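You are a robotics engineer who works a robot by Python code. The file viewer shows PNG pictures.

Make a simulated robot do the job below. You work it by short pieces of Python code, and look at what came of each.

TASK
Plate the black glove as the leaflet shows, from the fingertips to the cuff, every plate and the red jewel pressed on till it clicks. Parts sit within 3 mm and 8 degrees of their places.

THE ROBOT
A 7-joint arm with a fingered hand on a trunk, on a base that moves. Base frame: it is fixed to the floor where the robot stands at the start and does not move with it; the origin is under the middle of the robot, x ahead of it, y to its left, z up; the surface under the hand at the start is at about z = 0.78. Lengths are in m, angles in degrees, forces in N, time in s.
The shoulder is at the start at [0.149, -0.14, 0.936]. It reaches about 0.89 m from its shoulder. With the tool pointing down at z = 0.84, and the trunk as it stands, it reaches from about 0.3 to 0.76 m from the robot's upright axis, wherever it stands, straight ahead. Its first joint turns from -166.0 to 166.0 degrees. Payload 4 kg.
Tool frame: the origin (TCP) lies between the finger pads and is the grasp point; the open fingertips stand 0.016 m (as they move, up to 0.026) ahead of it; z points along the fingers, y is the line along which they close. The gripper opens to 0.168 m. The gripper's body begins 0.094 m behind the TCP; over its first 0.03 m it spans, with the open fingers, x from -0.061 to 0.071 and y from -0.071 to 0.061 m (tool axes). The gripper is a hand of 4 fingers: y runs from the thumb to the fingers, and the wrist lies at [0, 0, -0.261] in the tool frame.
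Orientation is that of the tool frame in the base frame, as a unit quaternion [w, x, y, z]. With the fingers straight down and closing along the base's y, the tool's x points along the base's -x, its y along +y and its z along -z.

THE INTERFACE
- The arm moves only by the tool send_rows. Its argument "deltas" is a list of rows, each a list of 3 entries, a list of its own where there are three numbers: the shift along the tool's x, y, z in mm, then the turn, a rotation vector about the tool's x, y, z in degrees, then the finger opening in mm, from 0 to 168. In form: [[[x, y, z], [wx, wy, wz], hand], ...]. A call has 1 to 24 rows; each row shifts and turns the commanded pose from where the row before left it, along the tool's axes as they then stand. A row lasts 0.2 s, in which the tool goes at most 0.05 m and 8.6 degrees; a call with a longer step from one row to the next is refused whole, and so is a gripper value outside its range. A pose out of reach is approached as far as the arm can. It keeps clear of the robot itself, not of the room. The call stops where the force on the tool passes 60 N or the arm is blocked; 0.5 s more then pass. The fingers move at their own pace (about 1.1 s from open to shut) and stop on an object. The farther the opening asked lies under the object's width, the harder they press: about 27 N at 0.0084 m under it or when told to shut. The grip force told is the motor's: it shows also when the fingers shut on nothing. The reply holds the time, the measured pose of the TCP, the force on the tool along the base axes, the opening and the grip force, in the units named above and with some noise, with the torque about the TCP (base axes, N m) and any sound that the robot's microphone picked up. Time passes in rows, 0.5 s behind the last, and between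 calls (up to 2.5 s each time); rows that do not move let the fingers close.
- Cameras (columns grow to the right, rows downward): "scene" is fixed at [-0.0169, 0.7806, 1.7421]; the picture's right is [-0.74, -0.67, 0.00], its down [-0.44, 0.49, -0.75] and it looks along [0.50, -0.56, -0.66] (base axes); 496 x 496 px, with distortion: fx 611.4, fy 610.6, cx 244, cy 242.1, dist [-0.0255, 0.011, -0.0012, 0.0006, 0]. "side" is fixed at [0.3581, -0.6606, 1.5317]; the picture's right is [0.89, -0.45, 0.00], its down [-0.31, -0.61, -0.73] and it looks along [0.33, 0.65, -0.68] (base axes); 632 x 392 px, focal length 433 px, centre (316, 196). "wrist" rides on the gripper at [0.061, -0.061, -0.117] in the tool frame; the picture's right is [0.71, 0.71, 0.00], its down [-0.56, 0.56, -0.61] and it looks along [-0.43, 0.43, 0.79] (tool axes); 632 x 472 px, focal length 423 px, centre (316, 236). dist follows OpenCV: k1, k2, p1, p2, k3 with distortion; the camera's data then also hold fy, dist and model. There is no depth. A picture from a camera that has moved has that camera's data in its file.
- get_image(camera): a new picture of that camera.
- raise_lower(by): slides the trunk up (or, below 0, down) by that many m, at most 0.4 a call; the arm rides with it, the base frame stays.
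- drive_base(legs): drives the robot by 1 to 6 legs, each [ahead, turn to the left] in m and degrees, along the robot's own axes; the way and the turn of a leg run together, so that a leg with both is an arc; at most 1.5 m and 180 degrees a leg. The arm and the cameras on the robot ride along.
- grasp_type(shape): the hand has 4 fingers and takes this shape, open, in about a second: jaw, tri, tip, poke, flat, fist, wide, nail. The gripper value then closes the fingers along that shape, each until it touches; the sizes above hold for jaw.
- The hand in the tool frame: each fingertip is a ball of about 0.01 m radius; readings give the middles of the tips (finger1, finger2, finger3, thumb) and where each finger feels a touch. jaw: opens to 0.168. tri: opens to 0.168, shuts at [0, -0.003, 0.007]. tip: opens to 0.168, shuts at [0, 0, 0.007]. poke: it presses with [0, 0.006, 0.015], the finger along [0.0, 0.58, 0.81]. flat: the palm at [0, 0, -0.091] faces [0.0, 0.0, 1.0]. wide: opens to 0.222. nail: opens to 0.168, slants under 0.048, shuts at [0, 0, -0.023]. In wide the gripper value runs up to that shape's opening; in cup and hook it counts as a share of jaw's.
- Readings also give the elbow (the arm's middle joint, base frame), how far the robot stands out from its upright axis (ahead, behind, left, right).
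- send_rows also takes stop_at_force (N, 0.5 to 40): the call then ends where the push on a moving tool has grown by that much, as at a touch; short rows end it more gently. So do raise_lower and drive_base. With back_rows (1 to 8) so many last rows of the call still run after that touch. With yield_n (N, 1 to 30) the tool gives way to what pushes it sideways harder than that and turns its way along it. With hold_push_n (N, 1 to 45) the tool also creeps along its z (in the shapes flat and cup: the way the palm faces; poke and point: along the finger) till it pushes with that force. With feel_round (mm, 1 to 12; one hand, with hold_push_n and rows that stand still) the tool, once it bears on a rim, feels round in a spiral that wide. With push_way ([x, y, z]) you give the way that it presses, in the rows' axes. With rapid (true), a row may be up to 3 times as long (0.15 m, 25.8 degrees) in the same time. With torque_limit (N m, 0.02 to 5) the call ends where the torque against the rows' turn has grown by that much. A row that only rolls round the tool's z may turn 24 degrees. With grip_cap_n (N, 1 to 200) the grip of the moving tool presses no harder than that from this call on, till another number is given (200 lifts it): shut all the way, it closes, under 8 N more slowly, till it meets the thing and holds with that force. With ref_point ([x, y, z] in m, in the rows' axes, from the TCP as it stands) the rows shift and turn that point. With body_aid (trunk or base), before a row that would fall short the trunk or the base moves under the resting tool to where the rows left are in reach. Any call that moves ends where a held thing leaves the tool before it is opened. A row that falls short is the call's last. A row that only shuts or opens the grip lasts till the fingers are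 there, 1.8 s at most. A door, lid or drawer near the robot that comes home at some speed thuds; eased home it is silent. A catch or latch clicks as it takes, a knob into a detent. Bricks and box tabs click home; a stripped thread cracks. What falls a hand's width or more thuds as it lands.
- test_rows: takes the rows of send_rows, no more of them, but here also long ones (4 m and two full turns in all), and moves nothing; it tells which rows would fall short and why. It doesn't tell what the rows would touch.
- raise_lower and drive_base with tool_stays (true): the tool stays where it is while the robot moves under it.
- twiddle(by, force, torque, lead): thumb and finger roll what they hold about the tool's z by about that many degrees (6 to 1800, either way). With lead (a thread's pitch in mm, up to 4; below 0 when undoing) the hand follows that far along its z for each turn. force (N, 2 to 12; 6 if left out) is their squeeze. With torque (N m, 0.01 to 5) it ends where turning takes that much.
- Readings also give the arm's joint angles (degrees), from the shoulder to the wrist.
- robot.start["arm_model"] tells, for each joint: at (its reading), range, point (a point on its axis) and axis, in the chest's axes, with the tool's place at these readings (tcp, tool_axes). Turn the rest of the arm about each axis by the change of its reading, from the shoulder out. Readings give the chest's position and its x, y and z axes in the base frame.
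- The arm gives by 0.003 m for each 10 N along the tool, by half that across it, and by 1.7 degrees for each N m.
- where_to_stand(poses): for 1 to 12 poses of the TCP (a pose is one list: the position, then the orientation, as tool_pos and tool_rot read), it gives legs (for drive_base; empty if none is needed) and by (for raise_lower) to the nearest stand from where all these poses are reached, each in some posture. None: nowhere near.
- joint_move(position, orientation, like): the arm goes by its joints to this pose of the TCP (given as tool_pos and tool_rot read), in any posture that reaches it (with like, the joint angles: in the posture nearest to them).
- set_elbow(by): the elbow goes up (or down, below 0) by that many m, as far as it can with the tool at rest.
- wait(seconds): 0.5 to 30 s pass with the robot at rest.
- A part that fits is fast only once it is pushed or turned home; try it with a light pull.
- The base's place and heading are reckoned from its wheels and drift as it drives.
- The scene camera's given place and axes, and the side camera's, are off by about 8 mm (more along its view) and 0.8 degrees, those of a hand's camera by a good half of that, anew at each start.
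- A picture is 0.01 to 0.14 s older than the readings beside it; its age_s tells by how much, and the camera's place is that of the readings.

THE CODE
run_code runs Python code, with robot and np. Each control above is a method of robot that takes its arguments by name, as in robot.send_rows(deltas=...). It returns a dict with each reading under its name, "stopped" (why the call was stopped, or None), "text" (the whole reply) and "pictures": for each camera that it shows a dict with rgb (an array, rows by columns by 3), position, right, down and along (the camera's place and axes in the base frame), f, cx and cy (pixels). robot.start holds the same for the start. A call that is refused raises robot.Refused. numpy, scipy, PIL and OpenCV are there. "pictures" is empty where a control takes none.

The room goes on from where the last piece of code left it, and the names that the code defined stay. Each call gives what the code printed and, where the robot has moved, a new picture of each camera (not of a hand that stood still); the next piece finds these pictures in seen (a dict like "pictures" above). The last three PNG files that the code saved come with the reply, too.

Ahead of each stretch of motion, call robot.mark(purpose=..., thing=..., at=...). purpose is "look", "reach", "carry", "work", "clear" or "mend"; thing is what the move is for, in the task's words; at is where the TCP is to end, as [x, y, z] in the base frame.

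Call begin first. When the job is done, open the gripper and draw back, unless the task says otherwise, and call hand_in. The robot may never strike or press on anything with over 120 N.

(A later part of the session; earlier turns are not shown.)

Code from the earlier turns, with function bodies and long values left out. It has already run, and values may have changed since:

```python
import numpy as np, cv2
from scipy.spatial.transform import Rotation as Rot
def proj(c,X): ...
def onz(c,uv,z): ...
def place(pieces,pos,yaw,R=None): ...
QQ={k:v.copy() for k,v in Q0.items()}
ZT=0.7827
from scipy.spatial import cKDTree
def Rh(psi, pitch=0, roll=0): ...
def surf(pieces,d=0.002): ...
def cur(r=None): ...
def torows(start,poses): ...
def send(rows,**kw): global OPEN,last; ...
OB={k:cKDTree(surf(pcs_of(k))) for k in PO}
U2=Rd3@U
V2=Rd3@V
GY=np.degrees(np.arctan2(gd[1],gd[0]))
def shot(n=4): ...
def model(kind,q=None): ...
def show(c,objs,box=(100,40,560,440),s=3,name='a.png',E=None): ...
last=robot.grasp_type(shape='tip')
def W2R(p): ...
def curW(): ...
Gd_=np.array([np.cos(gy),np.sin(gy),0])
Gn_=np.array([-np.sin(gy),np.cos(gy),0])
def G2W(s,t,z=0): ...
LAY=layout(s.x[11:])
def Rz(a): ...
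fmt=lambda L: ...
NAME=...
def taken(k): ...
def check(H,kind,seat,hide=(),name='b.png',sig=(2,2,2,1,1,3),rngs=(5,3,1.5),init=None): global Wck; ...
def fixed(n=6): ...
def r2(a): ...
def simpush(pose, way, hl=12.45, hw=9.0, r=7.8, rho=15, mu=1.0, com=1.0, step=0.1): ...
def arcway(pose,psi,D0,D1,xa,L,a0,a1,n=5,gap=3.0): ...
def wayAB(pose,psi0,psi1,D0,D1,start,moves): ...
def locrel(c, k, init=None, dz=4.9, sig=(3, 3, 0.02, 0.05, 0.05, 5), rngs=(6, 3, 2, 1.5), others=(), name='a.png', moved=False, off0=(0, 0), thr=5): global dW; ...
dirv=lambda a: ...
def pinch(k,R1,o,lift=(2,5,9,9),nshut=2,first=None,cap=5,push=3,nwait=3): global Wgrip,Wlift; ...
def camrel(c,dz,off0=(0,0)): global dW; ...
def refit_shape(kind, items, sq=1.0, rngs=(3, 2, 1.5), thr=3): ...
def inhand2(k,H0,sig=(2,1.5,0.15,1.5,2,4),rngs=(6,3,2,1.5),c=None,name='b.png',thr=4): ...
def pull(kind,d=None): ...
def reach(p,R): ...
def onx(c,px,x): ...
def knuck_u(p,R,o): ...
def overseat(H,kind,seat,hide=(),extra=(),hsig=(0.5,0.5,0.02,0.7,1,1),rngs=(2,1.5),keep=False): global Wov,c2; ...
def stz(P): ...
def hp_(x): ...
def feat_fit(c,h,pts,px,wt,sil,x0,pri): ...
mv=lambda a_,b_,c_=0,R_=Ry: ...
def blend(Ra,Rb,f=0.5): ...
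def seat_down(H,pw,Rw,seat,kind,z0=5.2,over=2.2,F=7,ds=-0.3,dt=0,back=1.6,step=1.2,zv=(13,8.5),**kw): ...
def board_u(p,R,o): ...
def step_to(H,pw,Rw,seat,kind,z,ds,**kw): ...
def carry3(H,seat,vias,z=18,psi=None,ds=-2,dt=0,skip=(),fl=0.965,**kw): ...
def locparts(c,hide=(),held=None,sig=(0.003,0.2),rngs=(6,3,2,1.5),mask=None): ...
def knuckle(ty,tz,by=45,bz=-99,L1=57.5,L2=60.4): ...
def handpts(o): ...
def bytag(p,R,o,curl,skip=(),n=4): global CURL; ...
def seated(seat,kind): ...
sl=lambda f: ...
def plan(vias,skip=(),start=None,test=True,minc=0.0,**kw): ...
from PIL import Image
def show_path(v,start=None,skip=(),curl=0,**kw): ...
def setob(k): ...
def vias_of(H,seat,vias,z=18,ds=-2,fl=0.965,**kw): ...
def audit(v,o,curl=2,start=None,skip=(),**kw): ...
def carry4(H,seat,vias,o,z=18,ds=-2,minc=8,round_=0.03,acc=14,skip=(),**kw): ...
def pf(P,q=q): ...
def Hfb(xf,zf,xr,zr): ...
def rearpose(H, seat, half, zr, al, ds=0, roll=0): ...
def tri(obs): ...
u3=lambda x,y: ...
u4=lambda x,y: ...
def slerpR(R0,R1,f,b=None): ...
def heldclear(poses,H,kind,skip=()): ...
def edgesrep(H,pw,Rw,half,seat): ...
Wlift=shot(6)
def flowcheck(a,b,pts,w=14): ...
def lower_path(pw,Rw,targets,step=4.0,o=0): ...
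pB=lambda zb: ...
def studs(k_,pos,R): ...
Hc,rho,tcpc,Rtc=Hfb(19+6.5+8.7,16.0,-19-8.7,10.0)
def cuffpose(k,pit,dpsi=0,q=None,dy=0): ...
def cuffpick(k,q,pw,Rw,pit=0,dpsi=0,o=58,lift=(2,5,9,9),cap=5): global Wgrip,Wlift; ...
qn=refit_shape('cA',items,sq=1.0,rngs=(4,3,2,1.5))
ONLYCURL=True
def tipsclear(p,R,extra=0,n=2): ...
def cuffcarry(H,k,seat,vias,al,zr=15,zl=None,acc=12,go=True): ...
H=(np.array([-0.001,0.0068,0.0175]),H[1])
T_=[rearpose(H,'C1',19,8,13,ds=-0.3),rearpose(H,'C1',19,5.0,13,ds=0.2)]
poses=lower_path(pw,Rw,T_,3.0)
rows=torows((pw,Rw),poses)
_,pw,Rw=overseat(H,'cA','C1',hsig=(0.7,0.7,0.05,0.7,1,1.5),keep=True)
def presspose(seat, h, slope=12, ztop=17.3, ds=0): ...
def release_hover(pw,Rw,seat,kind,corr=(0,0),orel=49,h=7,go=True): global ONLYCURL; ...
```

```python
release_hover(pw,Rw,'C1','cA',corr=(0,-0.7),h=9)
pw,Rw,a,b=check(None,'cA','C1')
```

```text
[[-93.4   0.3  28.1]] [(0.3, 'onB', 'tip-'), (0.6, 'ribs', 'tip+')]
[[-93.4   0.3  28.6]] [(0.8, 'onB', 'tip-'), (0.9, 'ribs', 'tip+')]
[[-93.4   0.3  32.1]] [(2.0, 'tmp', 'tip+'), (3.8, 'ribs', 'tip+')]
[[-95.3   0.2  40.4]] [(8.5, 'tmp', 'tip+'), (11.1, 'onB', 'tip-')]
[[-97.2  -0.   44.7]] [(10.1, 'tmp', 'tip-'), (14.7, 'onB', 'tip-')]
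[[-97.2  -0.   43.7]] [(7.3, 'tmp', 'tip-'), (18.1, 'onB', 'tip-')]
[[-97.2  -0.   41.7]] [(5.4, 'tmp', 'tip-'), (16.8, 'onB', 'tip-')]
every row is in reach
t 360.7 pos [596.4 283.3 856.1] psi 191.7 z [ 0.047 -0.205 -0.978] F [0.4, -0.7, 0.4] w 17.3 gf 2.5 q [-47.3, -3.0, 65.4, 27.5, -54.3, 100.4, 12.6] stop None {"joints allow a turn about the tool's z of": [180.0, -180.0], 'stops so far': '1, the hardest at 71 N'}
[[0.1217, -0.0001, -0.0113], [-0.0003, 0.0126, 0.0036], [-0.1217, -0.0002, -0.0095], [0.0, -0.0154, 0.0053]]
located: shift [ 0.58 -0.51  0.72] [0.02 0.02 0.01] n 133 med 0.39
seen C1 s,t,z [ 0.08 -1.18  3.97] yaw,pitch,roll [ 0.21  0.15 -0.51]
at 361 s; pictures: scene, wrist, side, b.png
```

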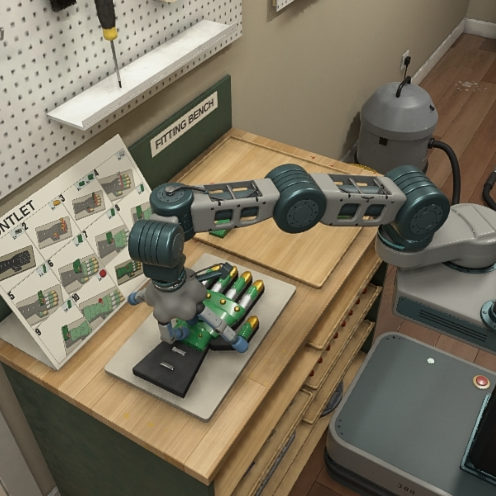

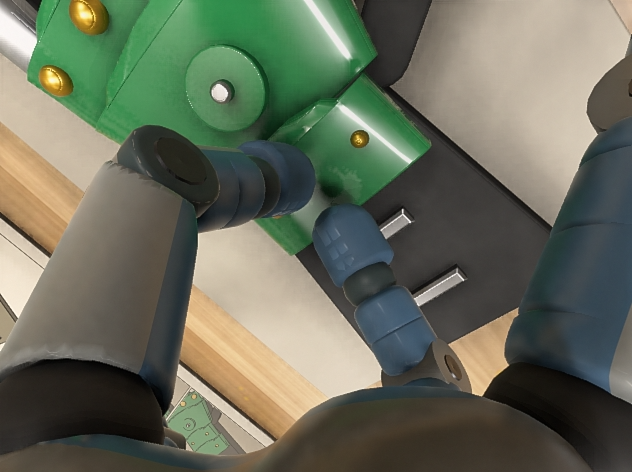

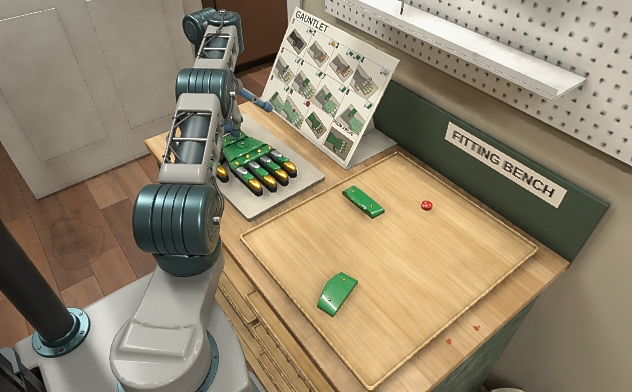

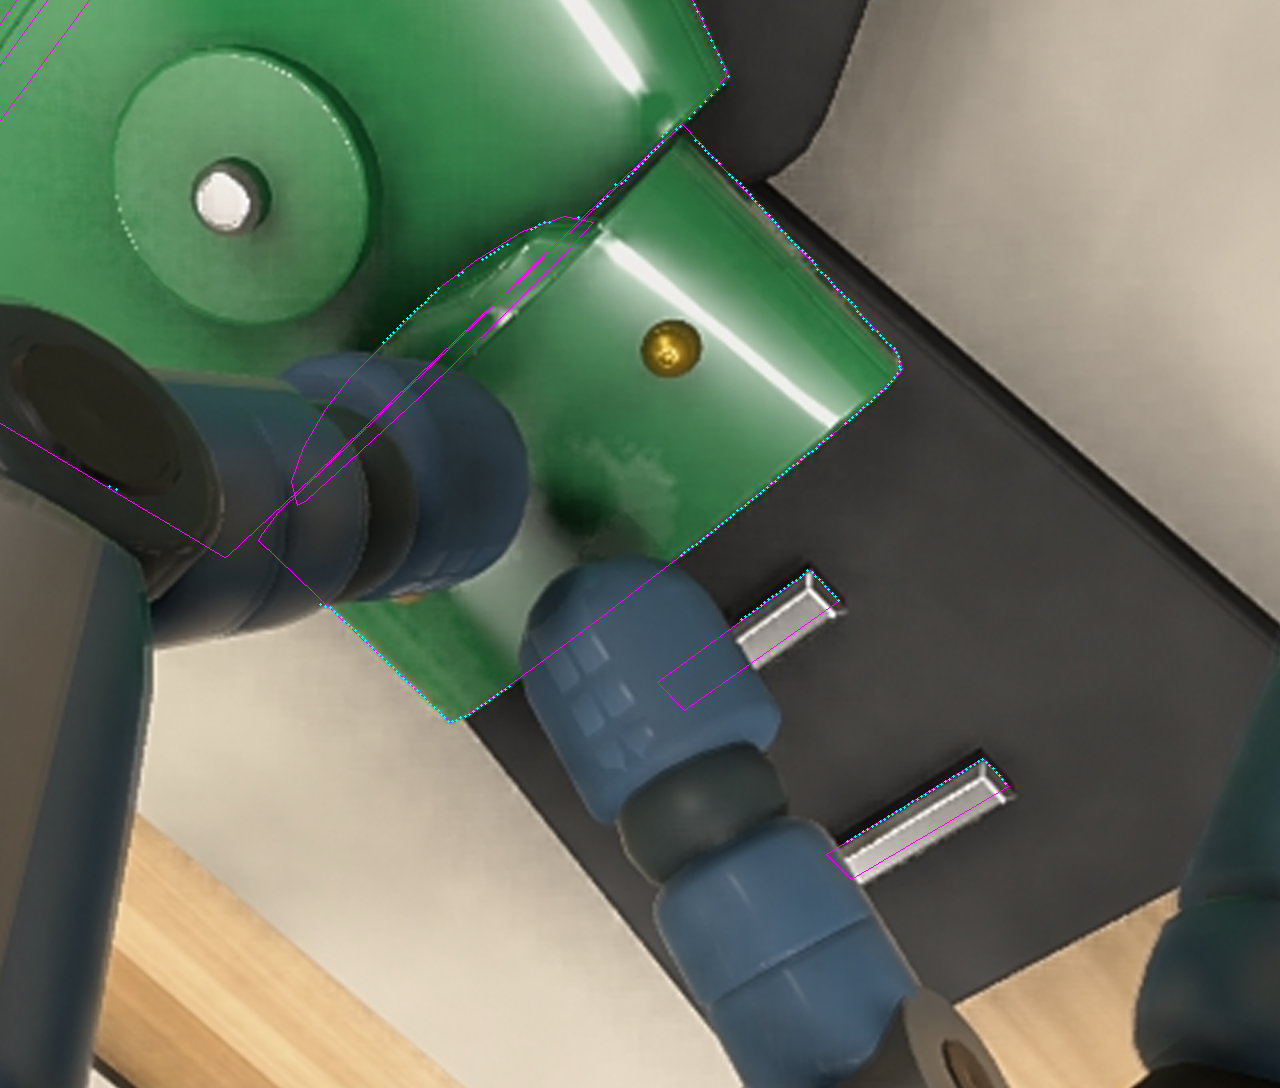

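```python
def press(pw,Rw,seat,kind,h0=5.5,h1=-3.5,F=10,o=9):
    t0=presspose(seat,h0); t1=presspose(seat,h1)
    poses=lower_path(pw,Rw,[t0],3.5,o=o)+lower_path(*t0,[t1],1.4,o=o)
    robot.mark(purpose='work',thing=NAME[kind],at=W2R(presspose(seat,0)[0]).tolist())
    send(torows((pw,Rw),poses),stop_at_force=F); print(last['fingertips'])
press(pw,Rw,'C1','cA')
pw,Rw,a,b=check(None,'cA','C1'); print(stz(pw))
```

```text
t 363.3 pos [596.6 283.9 851.2] psi 191.8 z [ 0.043 -0.202 -0.979] F [0.0, 1.5, 2.3] w 8.1 gf 0.0 q [-46.8, -3.5, 66.5, 26.9, -55.6, 99.7, 13.7] stop stopped in row 8: the force on the tool changed by as much as was asked; the commanded pose now lies on the row's line, as far along as the tool got {'touch': [None, None, None, [0.0023, -0.0135, 0.0184]], "joints allow a turn about the tool's z of": [180.0, -180.0], 'heard': 'snap', 'stops so far': '1, the hardest at 71 N', 'stopped in row 8': "the force on the tool changed by as much as was asked; the commanded pose now lies on the row's line, as far along as the tool got"}
[[0.1234, 0.0003, -0.0129], [0.0001, 0.0141, 0.007], [-0.1245, -0.0001, -0.013], [0.0001, -0.0136, 0.0064]]
located: shift [ 2.6  -0.46  0.41] [0.03 0.02 0.13] n 136 med 0.38
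seen C1 s,t,z [ 0.05 -0.89  3.07] yaw,pitch,roll [ 0.5   0.4  -1.26]
[[-97.7   0.1  34.3]]
at 363 s; pictures: scene, wrist, side, b.png
```

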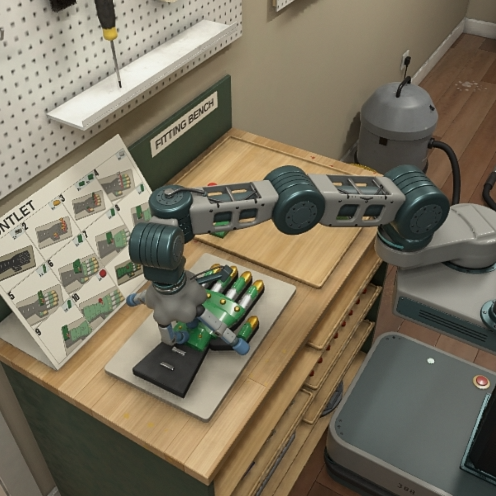

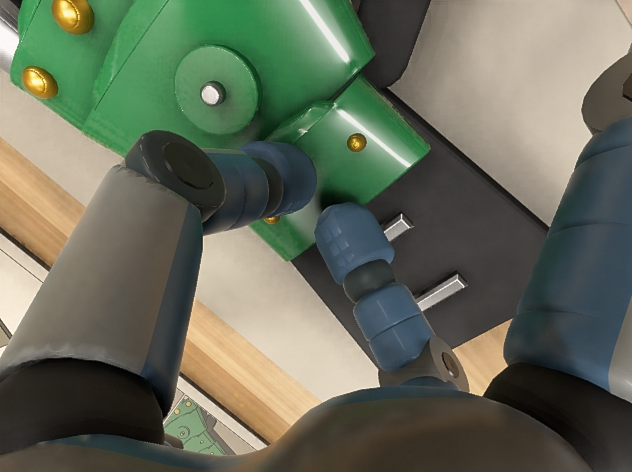

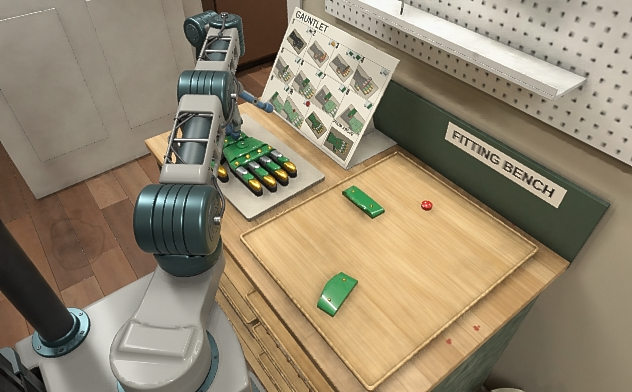

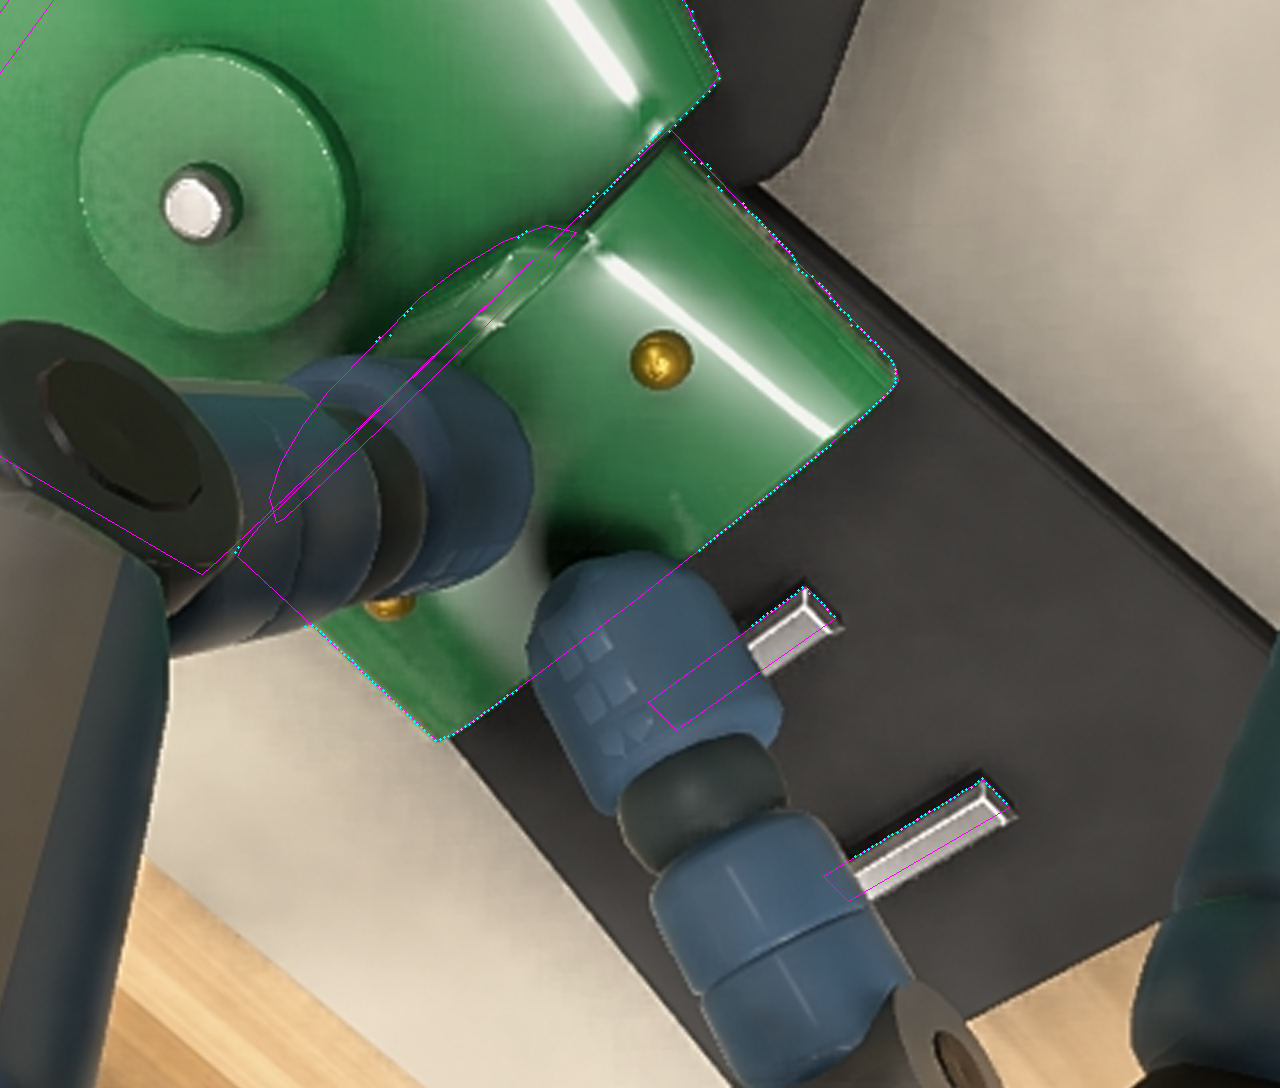

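```python
seated('C1','cA'); LAY['C2']=(-133.0,0); LAY['C3']=(-172.1,0)
def testpose(p,R,o=40):
    p0,R0=curW(); rows=torows((p0,R0),[((p0+p)/2+[0,0,0.02],blend(R0,R,0.5),o),(p,R,o)]); return robot.test_rows(deltas=rows)['text'].split('\n')[0]
Hc2=(np.array([0,0.0045,0.0185]),Hc[1])
for seat,al,zr in (('C2',7,4),('C2',7,30),('C3',9,2),('C3',9,15),('C3',9,30),('C3',0,2)):
    p,R=rearpose(Hc2,seat,19,zr,al); print(seat,al,zr,(p*1000).round(),testpose(p,R))
for seat in ('C2','C3'):
    print(seat,'press',testpose(*presspose(seat,0)))
print({k:v for k,v in last.items() if k not in('text','pictures')})
```

```text
C2 7 4 [589. 317. 838.] would fall short: row 2 (row 2: the arm can't take that pose from this posture; short by 0.005 m and 0.0 degrees; no clear posture reaches the last pose from here; it does with the base 0.1 m ahead and 0.0 to the left; it does with the tool turned by [8.0, 12.0, -2.0] degrees about the base axes; with body_aid the robot looks for a place from which the rows are in reach)
C2 7 30 [589. 317. 864.] would fall short: row 2 (row 2: the arm can't take that pose from this posture; short by 0.009 m and 0.0 degrees; no clear posture reaches the last pose from here; it does with the base 0.1 m ahead and 0.0 to the left; it does with the tool turned by [8.0, 12.0, -2.0] degrees about the base axes; with body_aid the robot looks for a place from which the rows are in reach)
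C3 9 2 [581. 356. 836.] would fall short: row 1, 2 (row 1: the arm can't take that pose from this posture; short by 0.011 m and 1.0 degrees; no clear posture reaches the last pose from here; it does with the base 0.1 m ahead and 0.0 to the left; it does with the tool turned by [15.0, 3.0, 0.0] degrees about the base axes; with body_aid the robot looks for a place from which the rows are in reach)
C3 9 15 [581. 356. 849.] would fall short: row 1, 2 (row 1: the arm can't take that pose from this posture; short by 0.013 m and 1.0 degrees; no clear posture reaches the last pose from here; it does with the base 0.1 m ahead and 0.0 to the left; it does with the tool turned by [15.0, 3.0, 0.0] degrees about the base axes; with body_aid the robot looks for a place from which the rows are in reach)
C3 9 30 [581. 356. 864.] would fall short: row 1, 2 (row 1: the arm can't take that pose from this posture; short by 0.015 m and 0.0 degrees; no clear posture reaches the last pose from here; it does with the base 0.1 m ahead and 0.0 to the left; it does with the tool turned by [15.0, 3.0, 0.0] degrees about the base axes; with body_aid the robot looks for a place from which the rows are in reach)
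C3 0 2 [581. 353. 833.] every row is in reach
C2 press would fall short: row 2 (row 2: joint 4 at its end (1 is at the shoulder); short by 0.008 m and 0.0 degrees; no clear posture reaches the last pose from here; it does with the base 0.1 m ahead and 0.0 to the left; it does with the tool turned by [8.0, 12.0, -2.0] degrees about the base axes; with body_aid the robot looks for a place from which the rows are in reach)
C3 press would fall short: row 1, 2 (row 1: the arm can't take that pose from this posture; short by 0.009 m and 0.0 degrees; no clear posture reaches the last pose from here; it does with the base 0.1 m ahead and 0.0 to the left; it does with the tool turned by [15.0, 3.0, 0.0] degrees about the base axes; with body_aid the robot looks for a place from which the rows are in reach)
{'stopped': "stopped in row 8: the force on the tool changed by as much as was asked; the commanded pose now lies on the row's line, as far along as the tool got", 'time_s': 363.3, 'tool_pos': [0.5966, 0.2839, 0.8512], 'tool_rot': [0.011, -0.102, 0.989, -0.103], 'contact_force': [0.0, 1.5, 2.3], 'ft_torque': [-0.01, 0.02, 0.03], 'grip_width': 0.0081, 'gripper_force': 0.0, 'shape': 'tip', 'fingertips': [[0.1234, 0.0003, -0.0129], [0.0001, 0.0141, 0.007], [-0.1245, -0.0001, -0.013], [0.0001, -0.0136, 0.0064]], 'touch': [None, None, None, [0.0023, -0.0135, 0.0184]], 'joint angles': [-46.8, -3.5, 66.5, 26.9, -55.6, 99.7, 13.7], 'elbow': [0.5095, 0.0851, 1.0877], "joints allow a turn about the tool's z of": [180.0, -180.0], 'trunk travel left (down, up)': [-0.498, 0.092], 'robot x, y, heading': [0.2308, -0.2817, 9.6], 'stands out': [0.593, 0.263, 0.605, 0.267], 'chest position': [0.2305, -0.2842, 1.0139], 'chest axes': [[0.9864, 0.1647, 0.0001], [-0.1647, 0.9864, -0.0002], [-0.0001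, 0.0002, 1.0]], 'heard': 'snap', 'stops so far': '1, the hardest at 71 N', 'stopped in row 8': "the force on the tool changed by as much as was asked; the commanded pose now lies on the row's line, as far along as the tool got"}
at 363 s; pictures: scene, wrist, side
```

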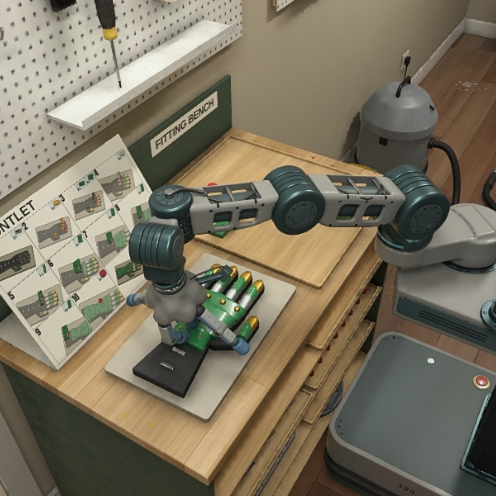

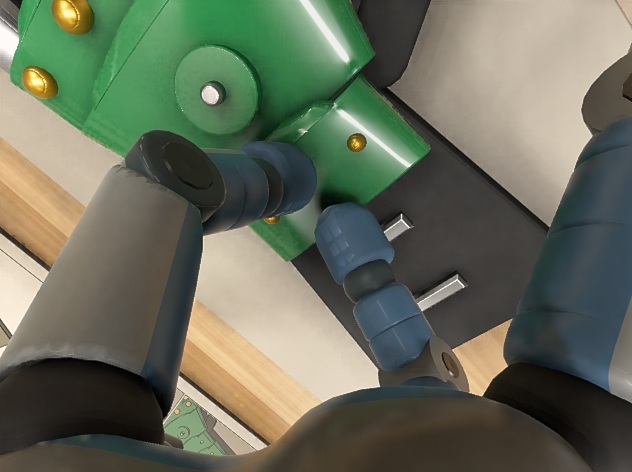

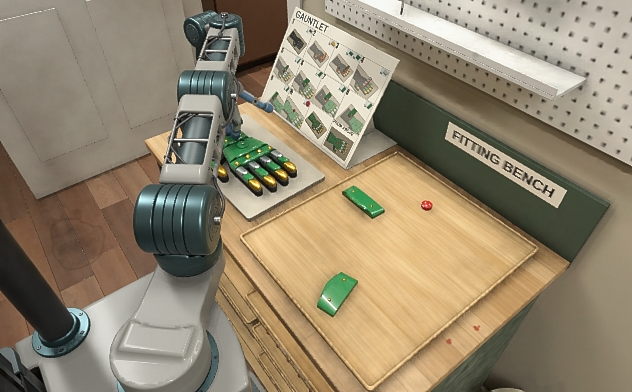

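```python
print(robot.start['arm_model']); print({k:robot.start[k] for k in robot.start if 'chest' in k or 'stands' in k or 'trunk' in k})
def quat(R):
    x,y,z,w=Rot.from_matrix(R).as_quat(); return [float(w),float(x),float(y),float(z)]
for seat,al,zr in (('C2',7,4),('C3',9,2)):
    p,R=rearpose(Hc2,seat,19,zr,al); print(robot.where_to_stand(poses=[W2R(p).tolist()+quat(R)])['text'])
```

```text
{'at': [57.71, -56.43, -4.59, 94.6, -41.4, 89.99, -49.89], 'range': [[-164.0, 164.0], [-135.0, 135.0], [-84.0, 118.0], [2.0, 147.0], [-84.0, 84.0], [-115.0, 115.0], [-172.0, 172.0]], 'point': [[0.06, 0.0, -0.1597], [0.1487, -0.1403, -0.0797], [0.1487, -0.1403, 0.0001], [0.1635, -0.1406, 0.2644], [0.375, -0.1454, 0.3003], [0.4322, -0.0971, 0.3003], [0.4322, -0.0971, 0.2303]], 'axis': [[0.0, 0.0, -1.0], [0.0, 0.0, -1.0], [0.0224, 0.9997, 0.0], [0.0224, 0.9997, 0.0], [-0.0002, 0.0, -1.0], [-0.6443, 0.7648, 0.0001], [0.0, 0.0001, -1.0]], 'slides': [False, False, False, False, False, False, False], 'tcp': [0.4322, -0.0971, 0.0395], 'tool_axes': [[-1.0, 0.0, 0.0], [0.0, 1.0, 0.0001], [0.0, 0.0001, -1.0]]}
{'trunk travel left (down, up)': [-0.499, 0.091], 'stands out': [0.537, 0.255, 0.267, 0.267], 'chest position': [-0.0011, 0.0001, 1.0154], 'chest axes': [[1.0, 0.0, 0.0], [0.0, 1.0, 0.0], [0.0, 0.0, 1.0]]}
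legs: [[0.0, -90.0], [-0.075, 0.0], [0.0, 90.0]]
by: 0.0
legs: [[0.0, -90.0], [-0.15, 0.0], [0.0, 90.0]]
by: 0.0
at 363 s; pictures: scene, wrist, side
```

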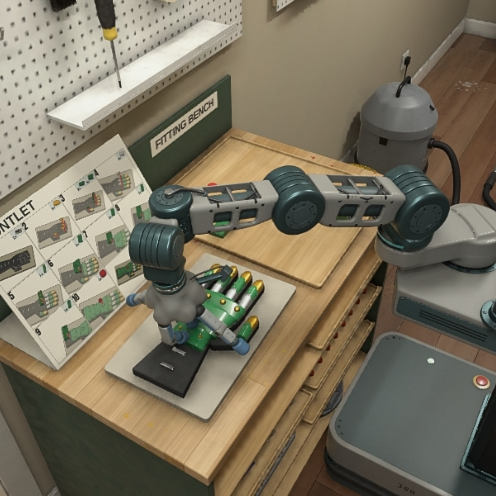

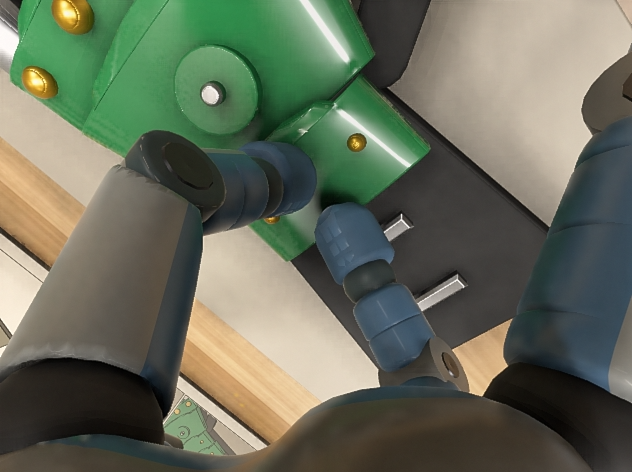

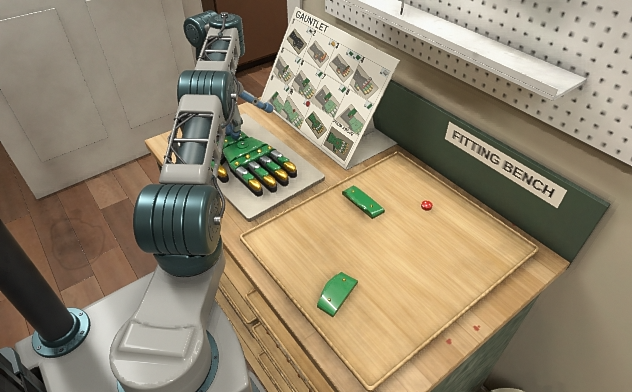

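```python
AM=robot.start['arm_model']; AX=np.array(AM['axis'],float); PT=np.array(AM['point'],float); AT=np.array(AM['at'],float); RG=np.array(AM['range'],float)
def fk(qd,chest,Cax):
    R=np.eye(3); t=np.zeros(3); pts=[]
    for i in range(7):
        Ri=Rot.from_rotvec(AX[i]/np.linalg.norm(AX[i])*np.radians(qd[i]-AT[i])).as_matrix(); pts.append(R@PT[i]+t); t=t+R@(PT[i]-Ri@PT[i]); R=R@Ri
    return chest+Cax@(R@np.array(AM['tcp'])+t),Cax@R@np.array(AM['tool_axes']).T,chest+np.array(pts)@Cax.T
chest=np.array(last['chest position']); Cax=np.array(last['chest axes']).T; qn_=np.array(last['joint angles'])
print(fk(qn_,chest,Cax)[0],cur()[0]); fko=cur()[0]-fk(qn_,chest,Cax)[0]
def reach_margin(p,R,dz=0,turn=0,shift=(0,0),q0=None):
    # how far (mm) the pose could be moved on along -s before leaving the reach
    Cx=Rz(turn)@Cax; ch=chest+[shift[0],shift[1],dz]; best=None
    from scipy.optimize import minimize
    for s0 in ([qn_,[-55,0,80,5,0,110,-40],[-50,-3,74,12,-25,111,-14]] if q0 is None else [q0]):
        def con(x):
            a,b,_=fk(x[:7],ch,Cx); return np.r_[(a+fko-W2R(p)+x[7]/1000*Gd_)*100,Rot.from_matrix(R.T@b).as_rotvec()*10]
        r=minimize(lambda x:-x[7]/10,np.r_[s0,-30],constraints={'type':'eq','fun':con},bounds=[tuple(x) for x in RG]+[(-200,200)],method='SLSQP',options={'maxiter':150})
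        if abs(con(r.x)).max()<0.02 and (best is None or r.x[7]>best[7]): best=r.x
    return None if best is None else (round(best[7],1),best[:7].round())
for seat,al,zr in (('C2',7,4),('C3',9,2),('C3',0,2)):
    p,R=rearpose(Hc2,seat,19,zr,al)
    for dz in (0,0.05,0.085): print(seat,al,dz,reach_margin(p,R,dz))
```

```text
[0.5965 0.2829 0.8513] [0.5966 0.2839 0.8512]
C2 7 0 (np.float64(-4.0), array([-54.,   1.,  78.,   6., -27., 108., -13.]))
C2 7 0.05 (np.float64(-4.2), array([-53.,   1.,  85.,   2., -33., 105.,  -7.]))
C2 7 0.085 (np.float64(-13.7), array([-51.,  -1.,  89.,   2., -44., 102.,   4.]))
C3 9 0 (np.float64(-53.4), array([-54.,   1.,  79.,   5., -29., 109., -11.]))
C3 9 0.05 (np.float64(-54.1), array([-53.,   1.,  86.,   2., -35., 106.,  -5.]))
C3 9 0.085 (np.float64(-63.1), array([-51.,  -1.,  90.,   2., -45., 103.,   4.]))
C3 0 0 (np.float64(-4.4), array([-56.,   1.,  78.,   7., -19., 100., -19.]))
C3 0 0.05 (np.float64(-4.6), array([-55.,   1.,  85.,   2., -27.,  98., -12.]))
C3 0 0.085 (np.float64(-25.7), array([-50.,  -1.,  89.,   2., -50.,  95.,   9.]))
at 363 s; pictures: none, as the robot has not moved
```

```python
def Hlean(pit):
    mid=tcpc+0.0067*Rtc[:,2]; Rt_=Rtc@Rot.from_euler('y',pit,degrees=True).as_matrix(); t_=mid-0.006*Rt_[:,2]
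    return (-Rt_.T@t_,Rt_.T)
q0=[-54,1,78,6,-27,108,-13]
for seat,cases in (('C2',((7,3.5),(5,5.5))),('C3',((4,6.5),(2.5,8),(1,9.5)))):
    for al,zr in cases:
        print(seat,al,zr,[(pit,reach_margin(*rearpose(Hlean(pit),seat,19,zr,al),q0=q0)[0]) for pit in (0,-4,-7,-10)])
```

```text
C2 7 3.5 [(0, np.float64(-4.0)), (-4, np.float64(0.1)), (-7, np.float64(1.2)), (-10, np.float64(0.8))]
C2 5 5.5 [(0, np.float64(6.5)), (-4, np.float64(10.1)), (-7, np.float64(10.3)), (-10, np.float64(8.8))]
C3 4 6.5 [(0, np.float64(-27.3)), (-4, np.float64(-24.0)), (-7, np.float64(-24.2)), (-10, np.float64(-26.4))]
C3 2.5 8 [(0, np.float64(-19.2)), (-4, np.float64(-16.3)), (-7, np.float64(-17.4)), (-10, np.float64(-20.7))]
C3 1 9.5 [(0, np.float64(-11.0)), (-4, np.float64(-8.5)), (-7, np.float64(-10.5)), (-10, np.float64(-15.3))]
at 363 s; pictures: none, as the robot has not moved
```

```python
s_,d_=fixed(8)
show(s_,[],(200,220,496,496),4.2,'a.png')
show(d_,[],(0,130,300,392),4,'b.png')
print(U2,V2, np.array(last['robot x, y, heading'][:2])@U2[:2], np.array(last['robot x, y, heading'][:2])@V2[:2])
```

```text
[0.9856 0.1689 0.    ] [-0.1689  0.9856  0.    ] 0.17990256287463308 -0.3166363811553226
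at 363 s; pictures: a.png, b.png
```

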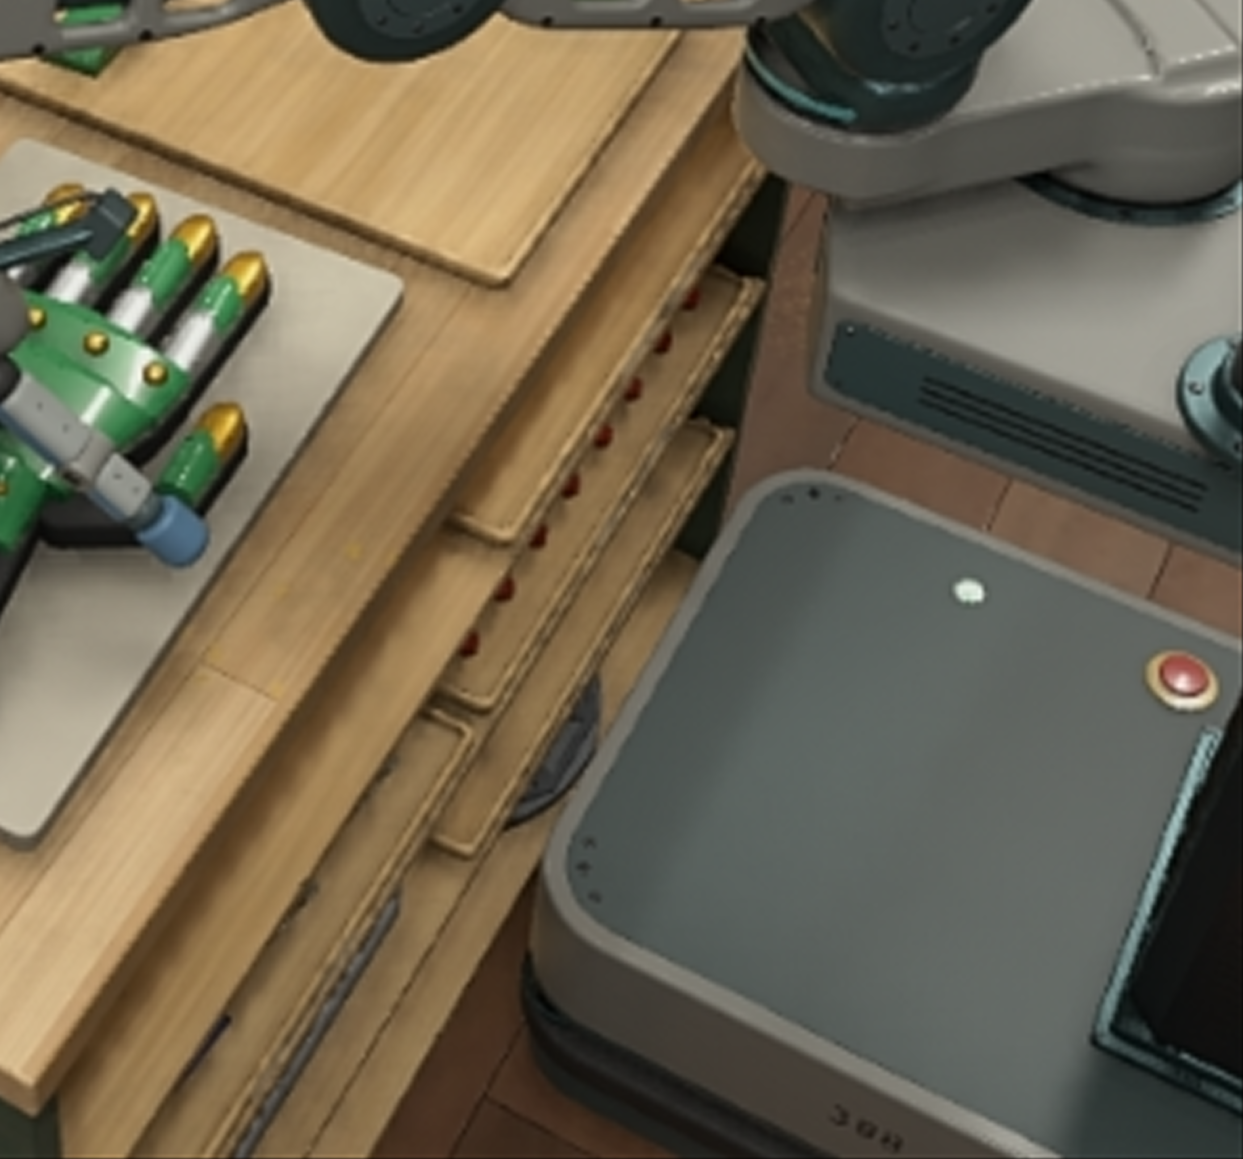

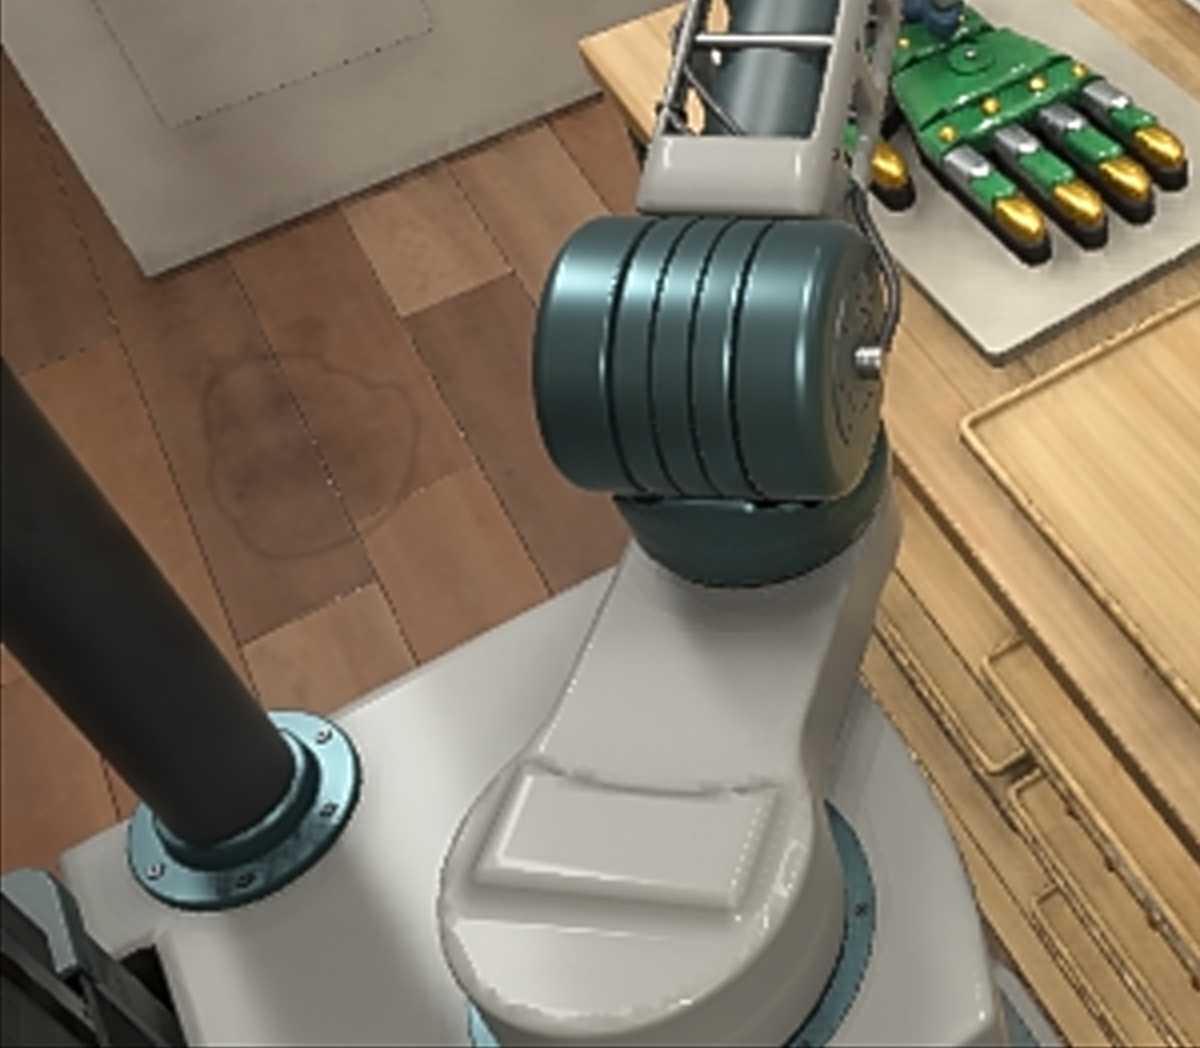

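```python
for px,z in (((200+35/4.2,220+1085/4.2),0.777),((200+745/4.2,220+55/4.2),0.777),((200+380/4.2,220+1159/4.2),0.1),((200+530/4.2,220+880/4.2),0.1),((200+380/4.2,220+1159/4.2),0.15),((200+522/4.2,220+1000/4.2),0.08),((200+620/4.2,220+720/4.2),0.2),((200+620/4.2,220+720/4.2),0.25)):
    P=onz(s_,px,z); print(z,round(P@U2,3),round(P@V2,3))
g,R1=cuffpose('cB',0,0); p0,R0=curW(); D_=0.080*V2-0.008*U2; to=np.r_[(g-D_)[:2],0.852]; print(to)
v=[(p0+[0,0,0.014],R0,12),(np.array([0.60,0.24,0.878]),slerpR(R0,R1,0.08),35),(np.array([0.615,0.0,0.878]),slerpR(R0,R1,0.48),58),(to,R1,58)]
poses,m=audit(v,0,curl=0,start=(p0,R0,9),acc=13,round_=0.02,wmax=8.55)
print(len(poses))
```

```text
0.777 0.455 0.385
0.777 0.447 -0.348
0.1 0.452 0.036
0.1 0.456 -0.203
0.15 0.443 0.059
0.08 0.424 -0.126
0.2 0.436 -0.292
0.25 0.426 -0.258
[ 0.6359 -0.3287  0.852 ]
[596. 284. 855.] 191.8 [(8.6, 'onC1', 'tip-'), (18.0, 'onB', 'tip-'), (24.3, 'ribs', 'tip+')]
[597. 272. 865.] 188.1 [(18.0, 'onC1', 'tip+'), (18.9, 'onB', 'tip-'), (30.1, 'ribs', 'tip+')]
[599. 247. 875.] 180.9 [(20.4, 'onC1', 'tip+'), (25.6, 'onB', 'tip-'), (38.0, 'ribs', 'tip+')]
[601. 218. 878.] 172.6 [(18.8, 'onB', 'tip+'), (24.5, 'onC1', 'tip+'), (31.5, 'onK', 'tip-')]
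[603. 187. 878.] 164.4 [(20.4, 'onB', 'tip+'), (32.6, 'onK', 'tip+'), (41.8, 'onM3', 'tip-')]
[605. 157. 878.] 156.1 [(24.1, 'onK', 'tip+'), (24.5, 'onB', 'tip+'), (37.1, 'onM3', 'tip+')]
[607. 127. 878.] 147.9 [(26.7, 'onK', 'tip+'), (30.7, 'onR3', 'tip+'), (30.9, 'onM3', 'tip+')]
[609.  96. 878.] 139.6 [(31.4, 'onR2', 'tip+'), (31.6, 'onM2', 'tip+'), (33.0, 'onR3', 'tip+')]
[611.  66. 878.] 131.3 [(31.7, 'onM2', 'tip+'), (31.8, 'onR2', 'tip+'), (33.2, 'onM1', 'tip+')]
[613.  36. 878.] 123.1 [(39.2, 'onM1', 'tip+'), (39.7, 'onR1', 'tip+'), (47.9, 'glove', 'tip+')]
[615.   5. 878.] 114.8 [(52.0, 'onI3', 'idle+'), (53.4, 'onI2', 'idle+'), (59.6, 'onM1', 'tip+')]
[617. -26. 876.] 106.6 [(49.2, 'onI2', 'idle+'), (53.6, 'onI1', 'idle+'), (56.0, 'onM2', 'idle+')]
[619. -58. 873.] 98.3 [(53.7, 'onM1', 'idle+'), (54.1, 'onI1', 'idle+'), (55.6, 'onM2', 'idle+')]
[621. -90. 871.] 90.1 [(60.2, 'onM1', 'idle+'), (67.8, 'glove', 'idle+'), (69.8, 'onR1', 'idle+')]
[ 623. -122.  868.] 81.8 [(68.2, 'cB', 'idle-'), (81.5, 'onM1', 'idle+'), (81.9, 'rim', 'idle+')]
[ 625. -154.  866.] 73.5 [(70.1, 'cB', 'tip+'), (81.7, 'tray', 'idle-'), (87.0, 'rim', 'idle+')]
[ 627. -186.  863.] 65.3 [(50.2, 'cB', 'tip+'), (79.5, 'tray', 'idle-'), (84.7, 'rimn', 'idle-')]
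[ 629. -218.  861.] 57.0 [(44.8, 'cB', 'tip+'), (77.3, 'tray', 'idle-'), (77.9, 'rimn', 'idle-')]
[ 631. -250.  858.] 48.8 [(43.3, 'cB', 'tip-'), (74.2, 'rimn', 'idle-'), (75.1, 'tray', 'idle-')]
[ 633. -282.  856.] 40.5 [(41.1, 'cB', 'tip-'), (72.9, 'tray', 'idle-'), (73.0, 'rimn', 'idle-')]
[ 635. -308.  854.] 33.8 [(44.5, 'cB', 'tip-'), (71.0, 'tray', 'idle-'), (73.2, 'rimn', 'idle-')]
[ 636. -323.  852.] 29.8 [(46.5, 'cB', 'tip-'), (69.9, 'tray', 'idle-'), (73.5, 'rimn', 'idle-')]
[ 636. -329.  852.] 28.4 [(47.4, 'cB', 'tip-'), (69.6, 'tray', 'idle-'), (70.3, 'rimr', 'tip+')]
23
at 363 s; pictures: none, as the robot has not moved
```

```python
rows=plan(v,start=(p0,R0,9),acc=13,round_=0.02,wmax=8.55,minc=5)
robot.mark(purpose='reach',thing=NAME['cB'],at=W2R(to).tolist())
send(rows)
Wb0=shot(6); S0_,D0_=fixed(6); od0=last['robot x, y, heading']; pre=dict(last)
qB0,pw,Rw=locrel(Wb0,'cB',dz=5.5,name=None)
if not last['stopped']:
    robot.mark(purpose='reach',thing=NAME['cB'],at=W2R(np.r_[g[:2],0.852]).tolist())
    last=robot.drive_base(legs=[[-0.144,-33],[0,66],[0.136,-33]]); print(last['text']); print(od0)
```

```text
23 rows, clearance (np.float64(8.6), 'onC1', 'tip', 0)
every row is in reach
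t 369.1 pos [ 636.  -329.8  856.6] psi 28.5 z [-0.05   0.082 -0.995] F [0.4, -0.8, -1.3] w 54.9 gf 0.2 q [89.4, -92.5, 12.5, 114.5, -9.1, 54.3, 81.5] stop None {"joints allow a turn about the tool's z of": [90.0, -250.0], 'stops so far': '1, the hardest at 71 N'}
cB [ 615.  -251.   118.8] diff [-0.7  2.5  0.4] err 0.17 141
tool [ 635.4 -328.6  850.5] 28.4 [-0.051  0.083 -0.995]
time_s: 375.9
tool_pos: [0.6163, -0.262, 0.8574]
tool_rot: [-0.046, 0.97, 0.237, -0.014]
contact_force: [-0.7, -0.3, 0.8]
ft_torque: [0.0, -0.01, -0.01]
grip_width: 0.0549
gripper_force: 0.0
shape: tip
fingertips: [[0.1234, 0.0003, -0.0129], [0.0005, 0.0392, 0.007], [-0.1245, -0.0001, -0.013], [0.0003, -0.0373, 0.0068]]
joint angles: [89.2, -92.3, 12.4, 114.6, -9.1, 54.5, 81.3]
elbow: [0.388, -0.3459, 1.2607]
trunk travel left (down, up): [-0.495, 0.095]
robot x, y, heading: [0.2103, -0.2097, 8.2]
stands out: [0.526, 0.262, 0.267, 0.267]
chest position: [0.2111, -0.208, 1.0102]
chest axes: [[0.9894, 0.1455, 0.0], [-0.1455, 0.9894, 0.0001], [0.0, -0.0001, 1.0]]
stops so far: 1, the hardest at 71 N
[0.2308, -0.2817, 9.6]
at 376 s; pictures: scene, wrist, side
```

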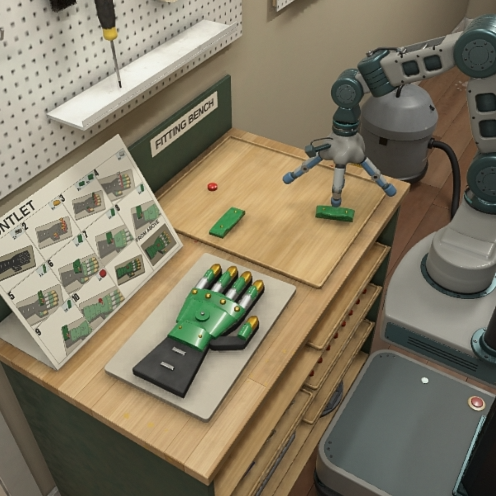

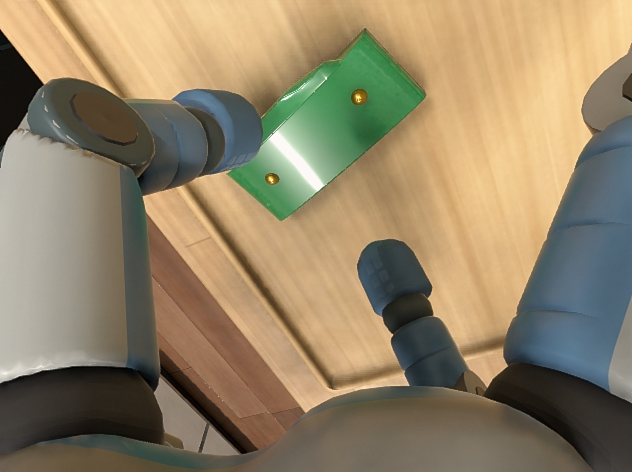

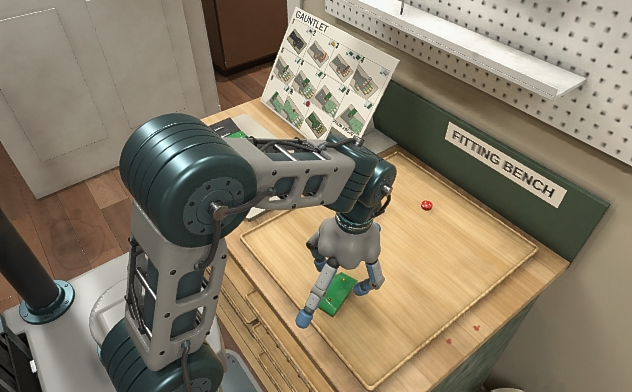

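```python
Wb1=shot(8)
qB1,pw,Rw=locrel(Wb1,'cB',dz=5.5,name=None,sig=(6,6,0.02,0.05,0.05,5),rngs=(10,6,3,2,1.5))
def orth(pic,z=ZT,xr=(0.48,0.76),yr=(-0.44,-0.18),res=0.0005):
    c=camrel(pic,5.5); X,Y=np.meshgrid(np.arange(*xr,res),np.arange(*yr,res)); uv=proj(c,np.c_[X.ravel(),Y.ravel(),np.full(X.size,z)]).reshape(*X.shape,2).astype(np.float32)
    im=cv2.remap(np.clip(c['rgb'],0,255).astype(np.uint8),uv[...,0],uv[...,1],cv2.INTER_LINEAR); m=cv2.remap((~c['mask'].astype(bool)).astype(np.uint8)*255,uv[...,0],uv[...,1],cv2.INTER_NEAREST); return im,m
a0,m0=orth(Wb0,ZT+0.002); a1,m1=orth(Wb1,ZT+0.002)
Image.fromarray(np.hstack([a0,a1])[::-1]).save('a.png')
```

```text
cB [ 614.6 -257.   118. ] diff [-1.2 -3.5 -0.5] err 0.18 304
tool [ 615.9 -261.8  851.9] 27.5 [-0.049  0.084 -0.995]
at 376 s; pictures: a.png
```

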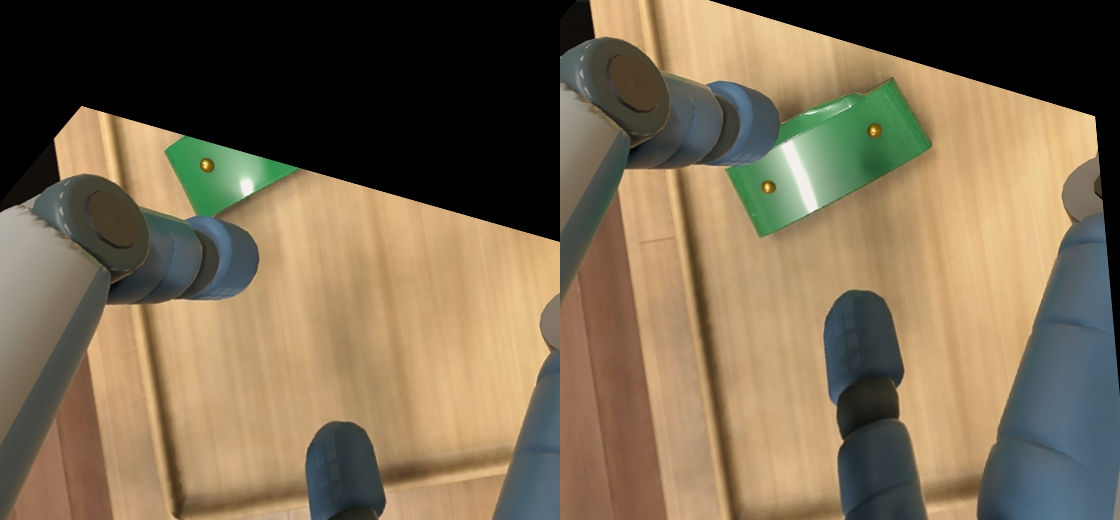

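```python
def rimline(im,m,rows_):
    g_=cv2.GaussianBlur(im.astype(np.float32).mean(2),(0,0),1.0); out=[]
    for r in rows_:
        y=-0.44+r*0.0005; x0=(0.487-0.1689*y)/0.9856; c0=int((x0-0.48)/0.0005)
        seg=g_[r-2:r+3,max(c0-30,1):c0+30].mean(0)
        if m[r,max(c0-30,1):c0+30].min()==0: continue
        d=np.diff(seg); i=d[2:-2].argmin()+2; f=(d[i-1]-d[i+1])/(2*(d[i-1]-2*d[i]+d[i+1])); out.append((y,0.48+(max(c0-30,1)+i+0.5+f)*0.0005))
    o=np.array(out); k=np.ones(len(o),bool)
    for _ in range(4):
        p=np.polyfit(o[k,0],o[k,1],1); e=o[:,1]-np.polyval(p,o[:,0]); k=abs(e)<max(0.0003,2*np.median(abs(e)))
    return np.degrees(np.arctan(-p[0])),np.polyval(p,-0.32)*1000,k.sum(),o[k,0].min(),o[k,0].max()
print(rimline(a0,m0,range(20,405,3)),rimline(a1,m1,range(20,510,3)))
S1_,D1_=fixed(6)
def track(c0,c1,boxes):
    out=[]
    for (x0,y0,x1,y1),z in boxes:
        A=c0['rgb'].astype(np.float32); B=c1['rgb'].astype(np.float32); k=4
        T=cv2.resize(A[y0:y1,x0:x1],None,fx=k,fy=k,interpolation=cv2.INTER_CUBIC); X0,Y0=max(x0-45,0),max(y0-45,0)
        I=cv2.resize(B[Y0:y1+45,X0:x1+45],None,fx=k,fy=k,interpolation=cv2.INTER_CUBIC); r=cv2.matchTemplate(I,T,cv2.TM_CCOEFF_NORMED); _,mx,_,lc=cv2.minMaxLoc(r)
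        c=((x0+x1-1)/2,(y0+y1-1)/2); c2_=(c[0]+X0+lc[0]/k-x0,c[1]+Y0+lc[1]/k-y0); P0=onz(c0,c,z); P1=onz(c1,c2_,z); out.append((P0,P1)); print(round(mx,2),(P0*1000).round(),((P1-P0)*1000).round(1))
    return out
Image.fromarray(np.hstack([np.clip(S0_['rgb'],0,255),np.clip(S1_['rgb'],0,255)]).astype(np.uint8)).resize((1488,744),Image.BICUBIC).save('b.png')
print(pre['tool_pos'],last['tool_pos'])
```

```text
(np.float64(9.37981007931847), np.float64(547.6965164572363), np.int64(68), np.float64(-0.43), np.float64(-0.2425)) (np.float64(9.053020006906292), np.float64(545.664769021701), np.int64(109), np.float64(-0.43), np.float64(-0.1915))
[0.636, -0.3298, 0.8566] [0.6163, -0.262, 0.8574]
at 376 s; pictures: b.png
```

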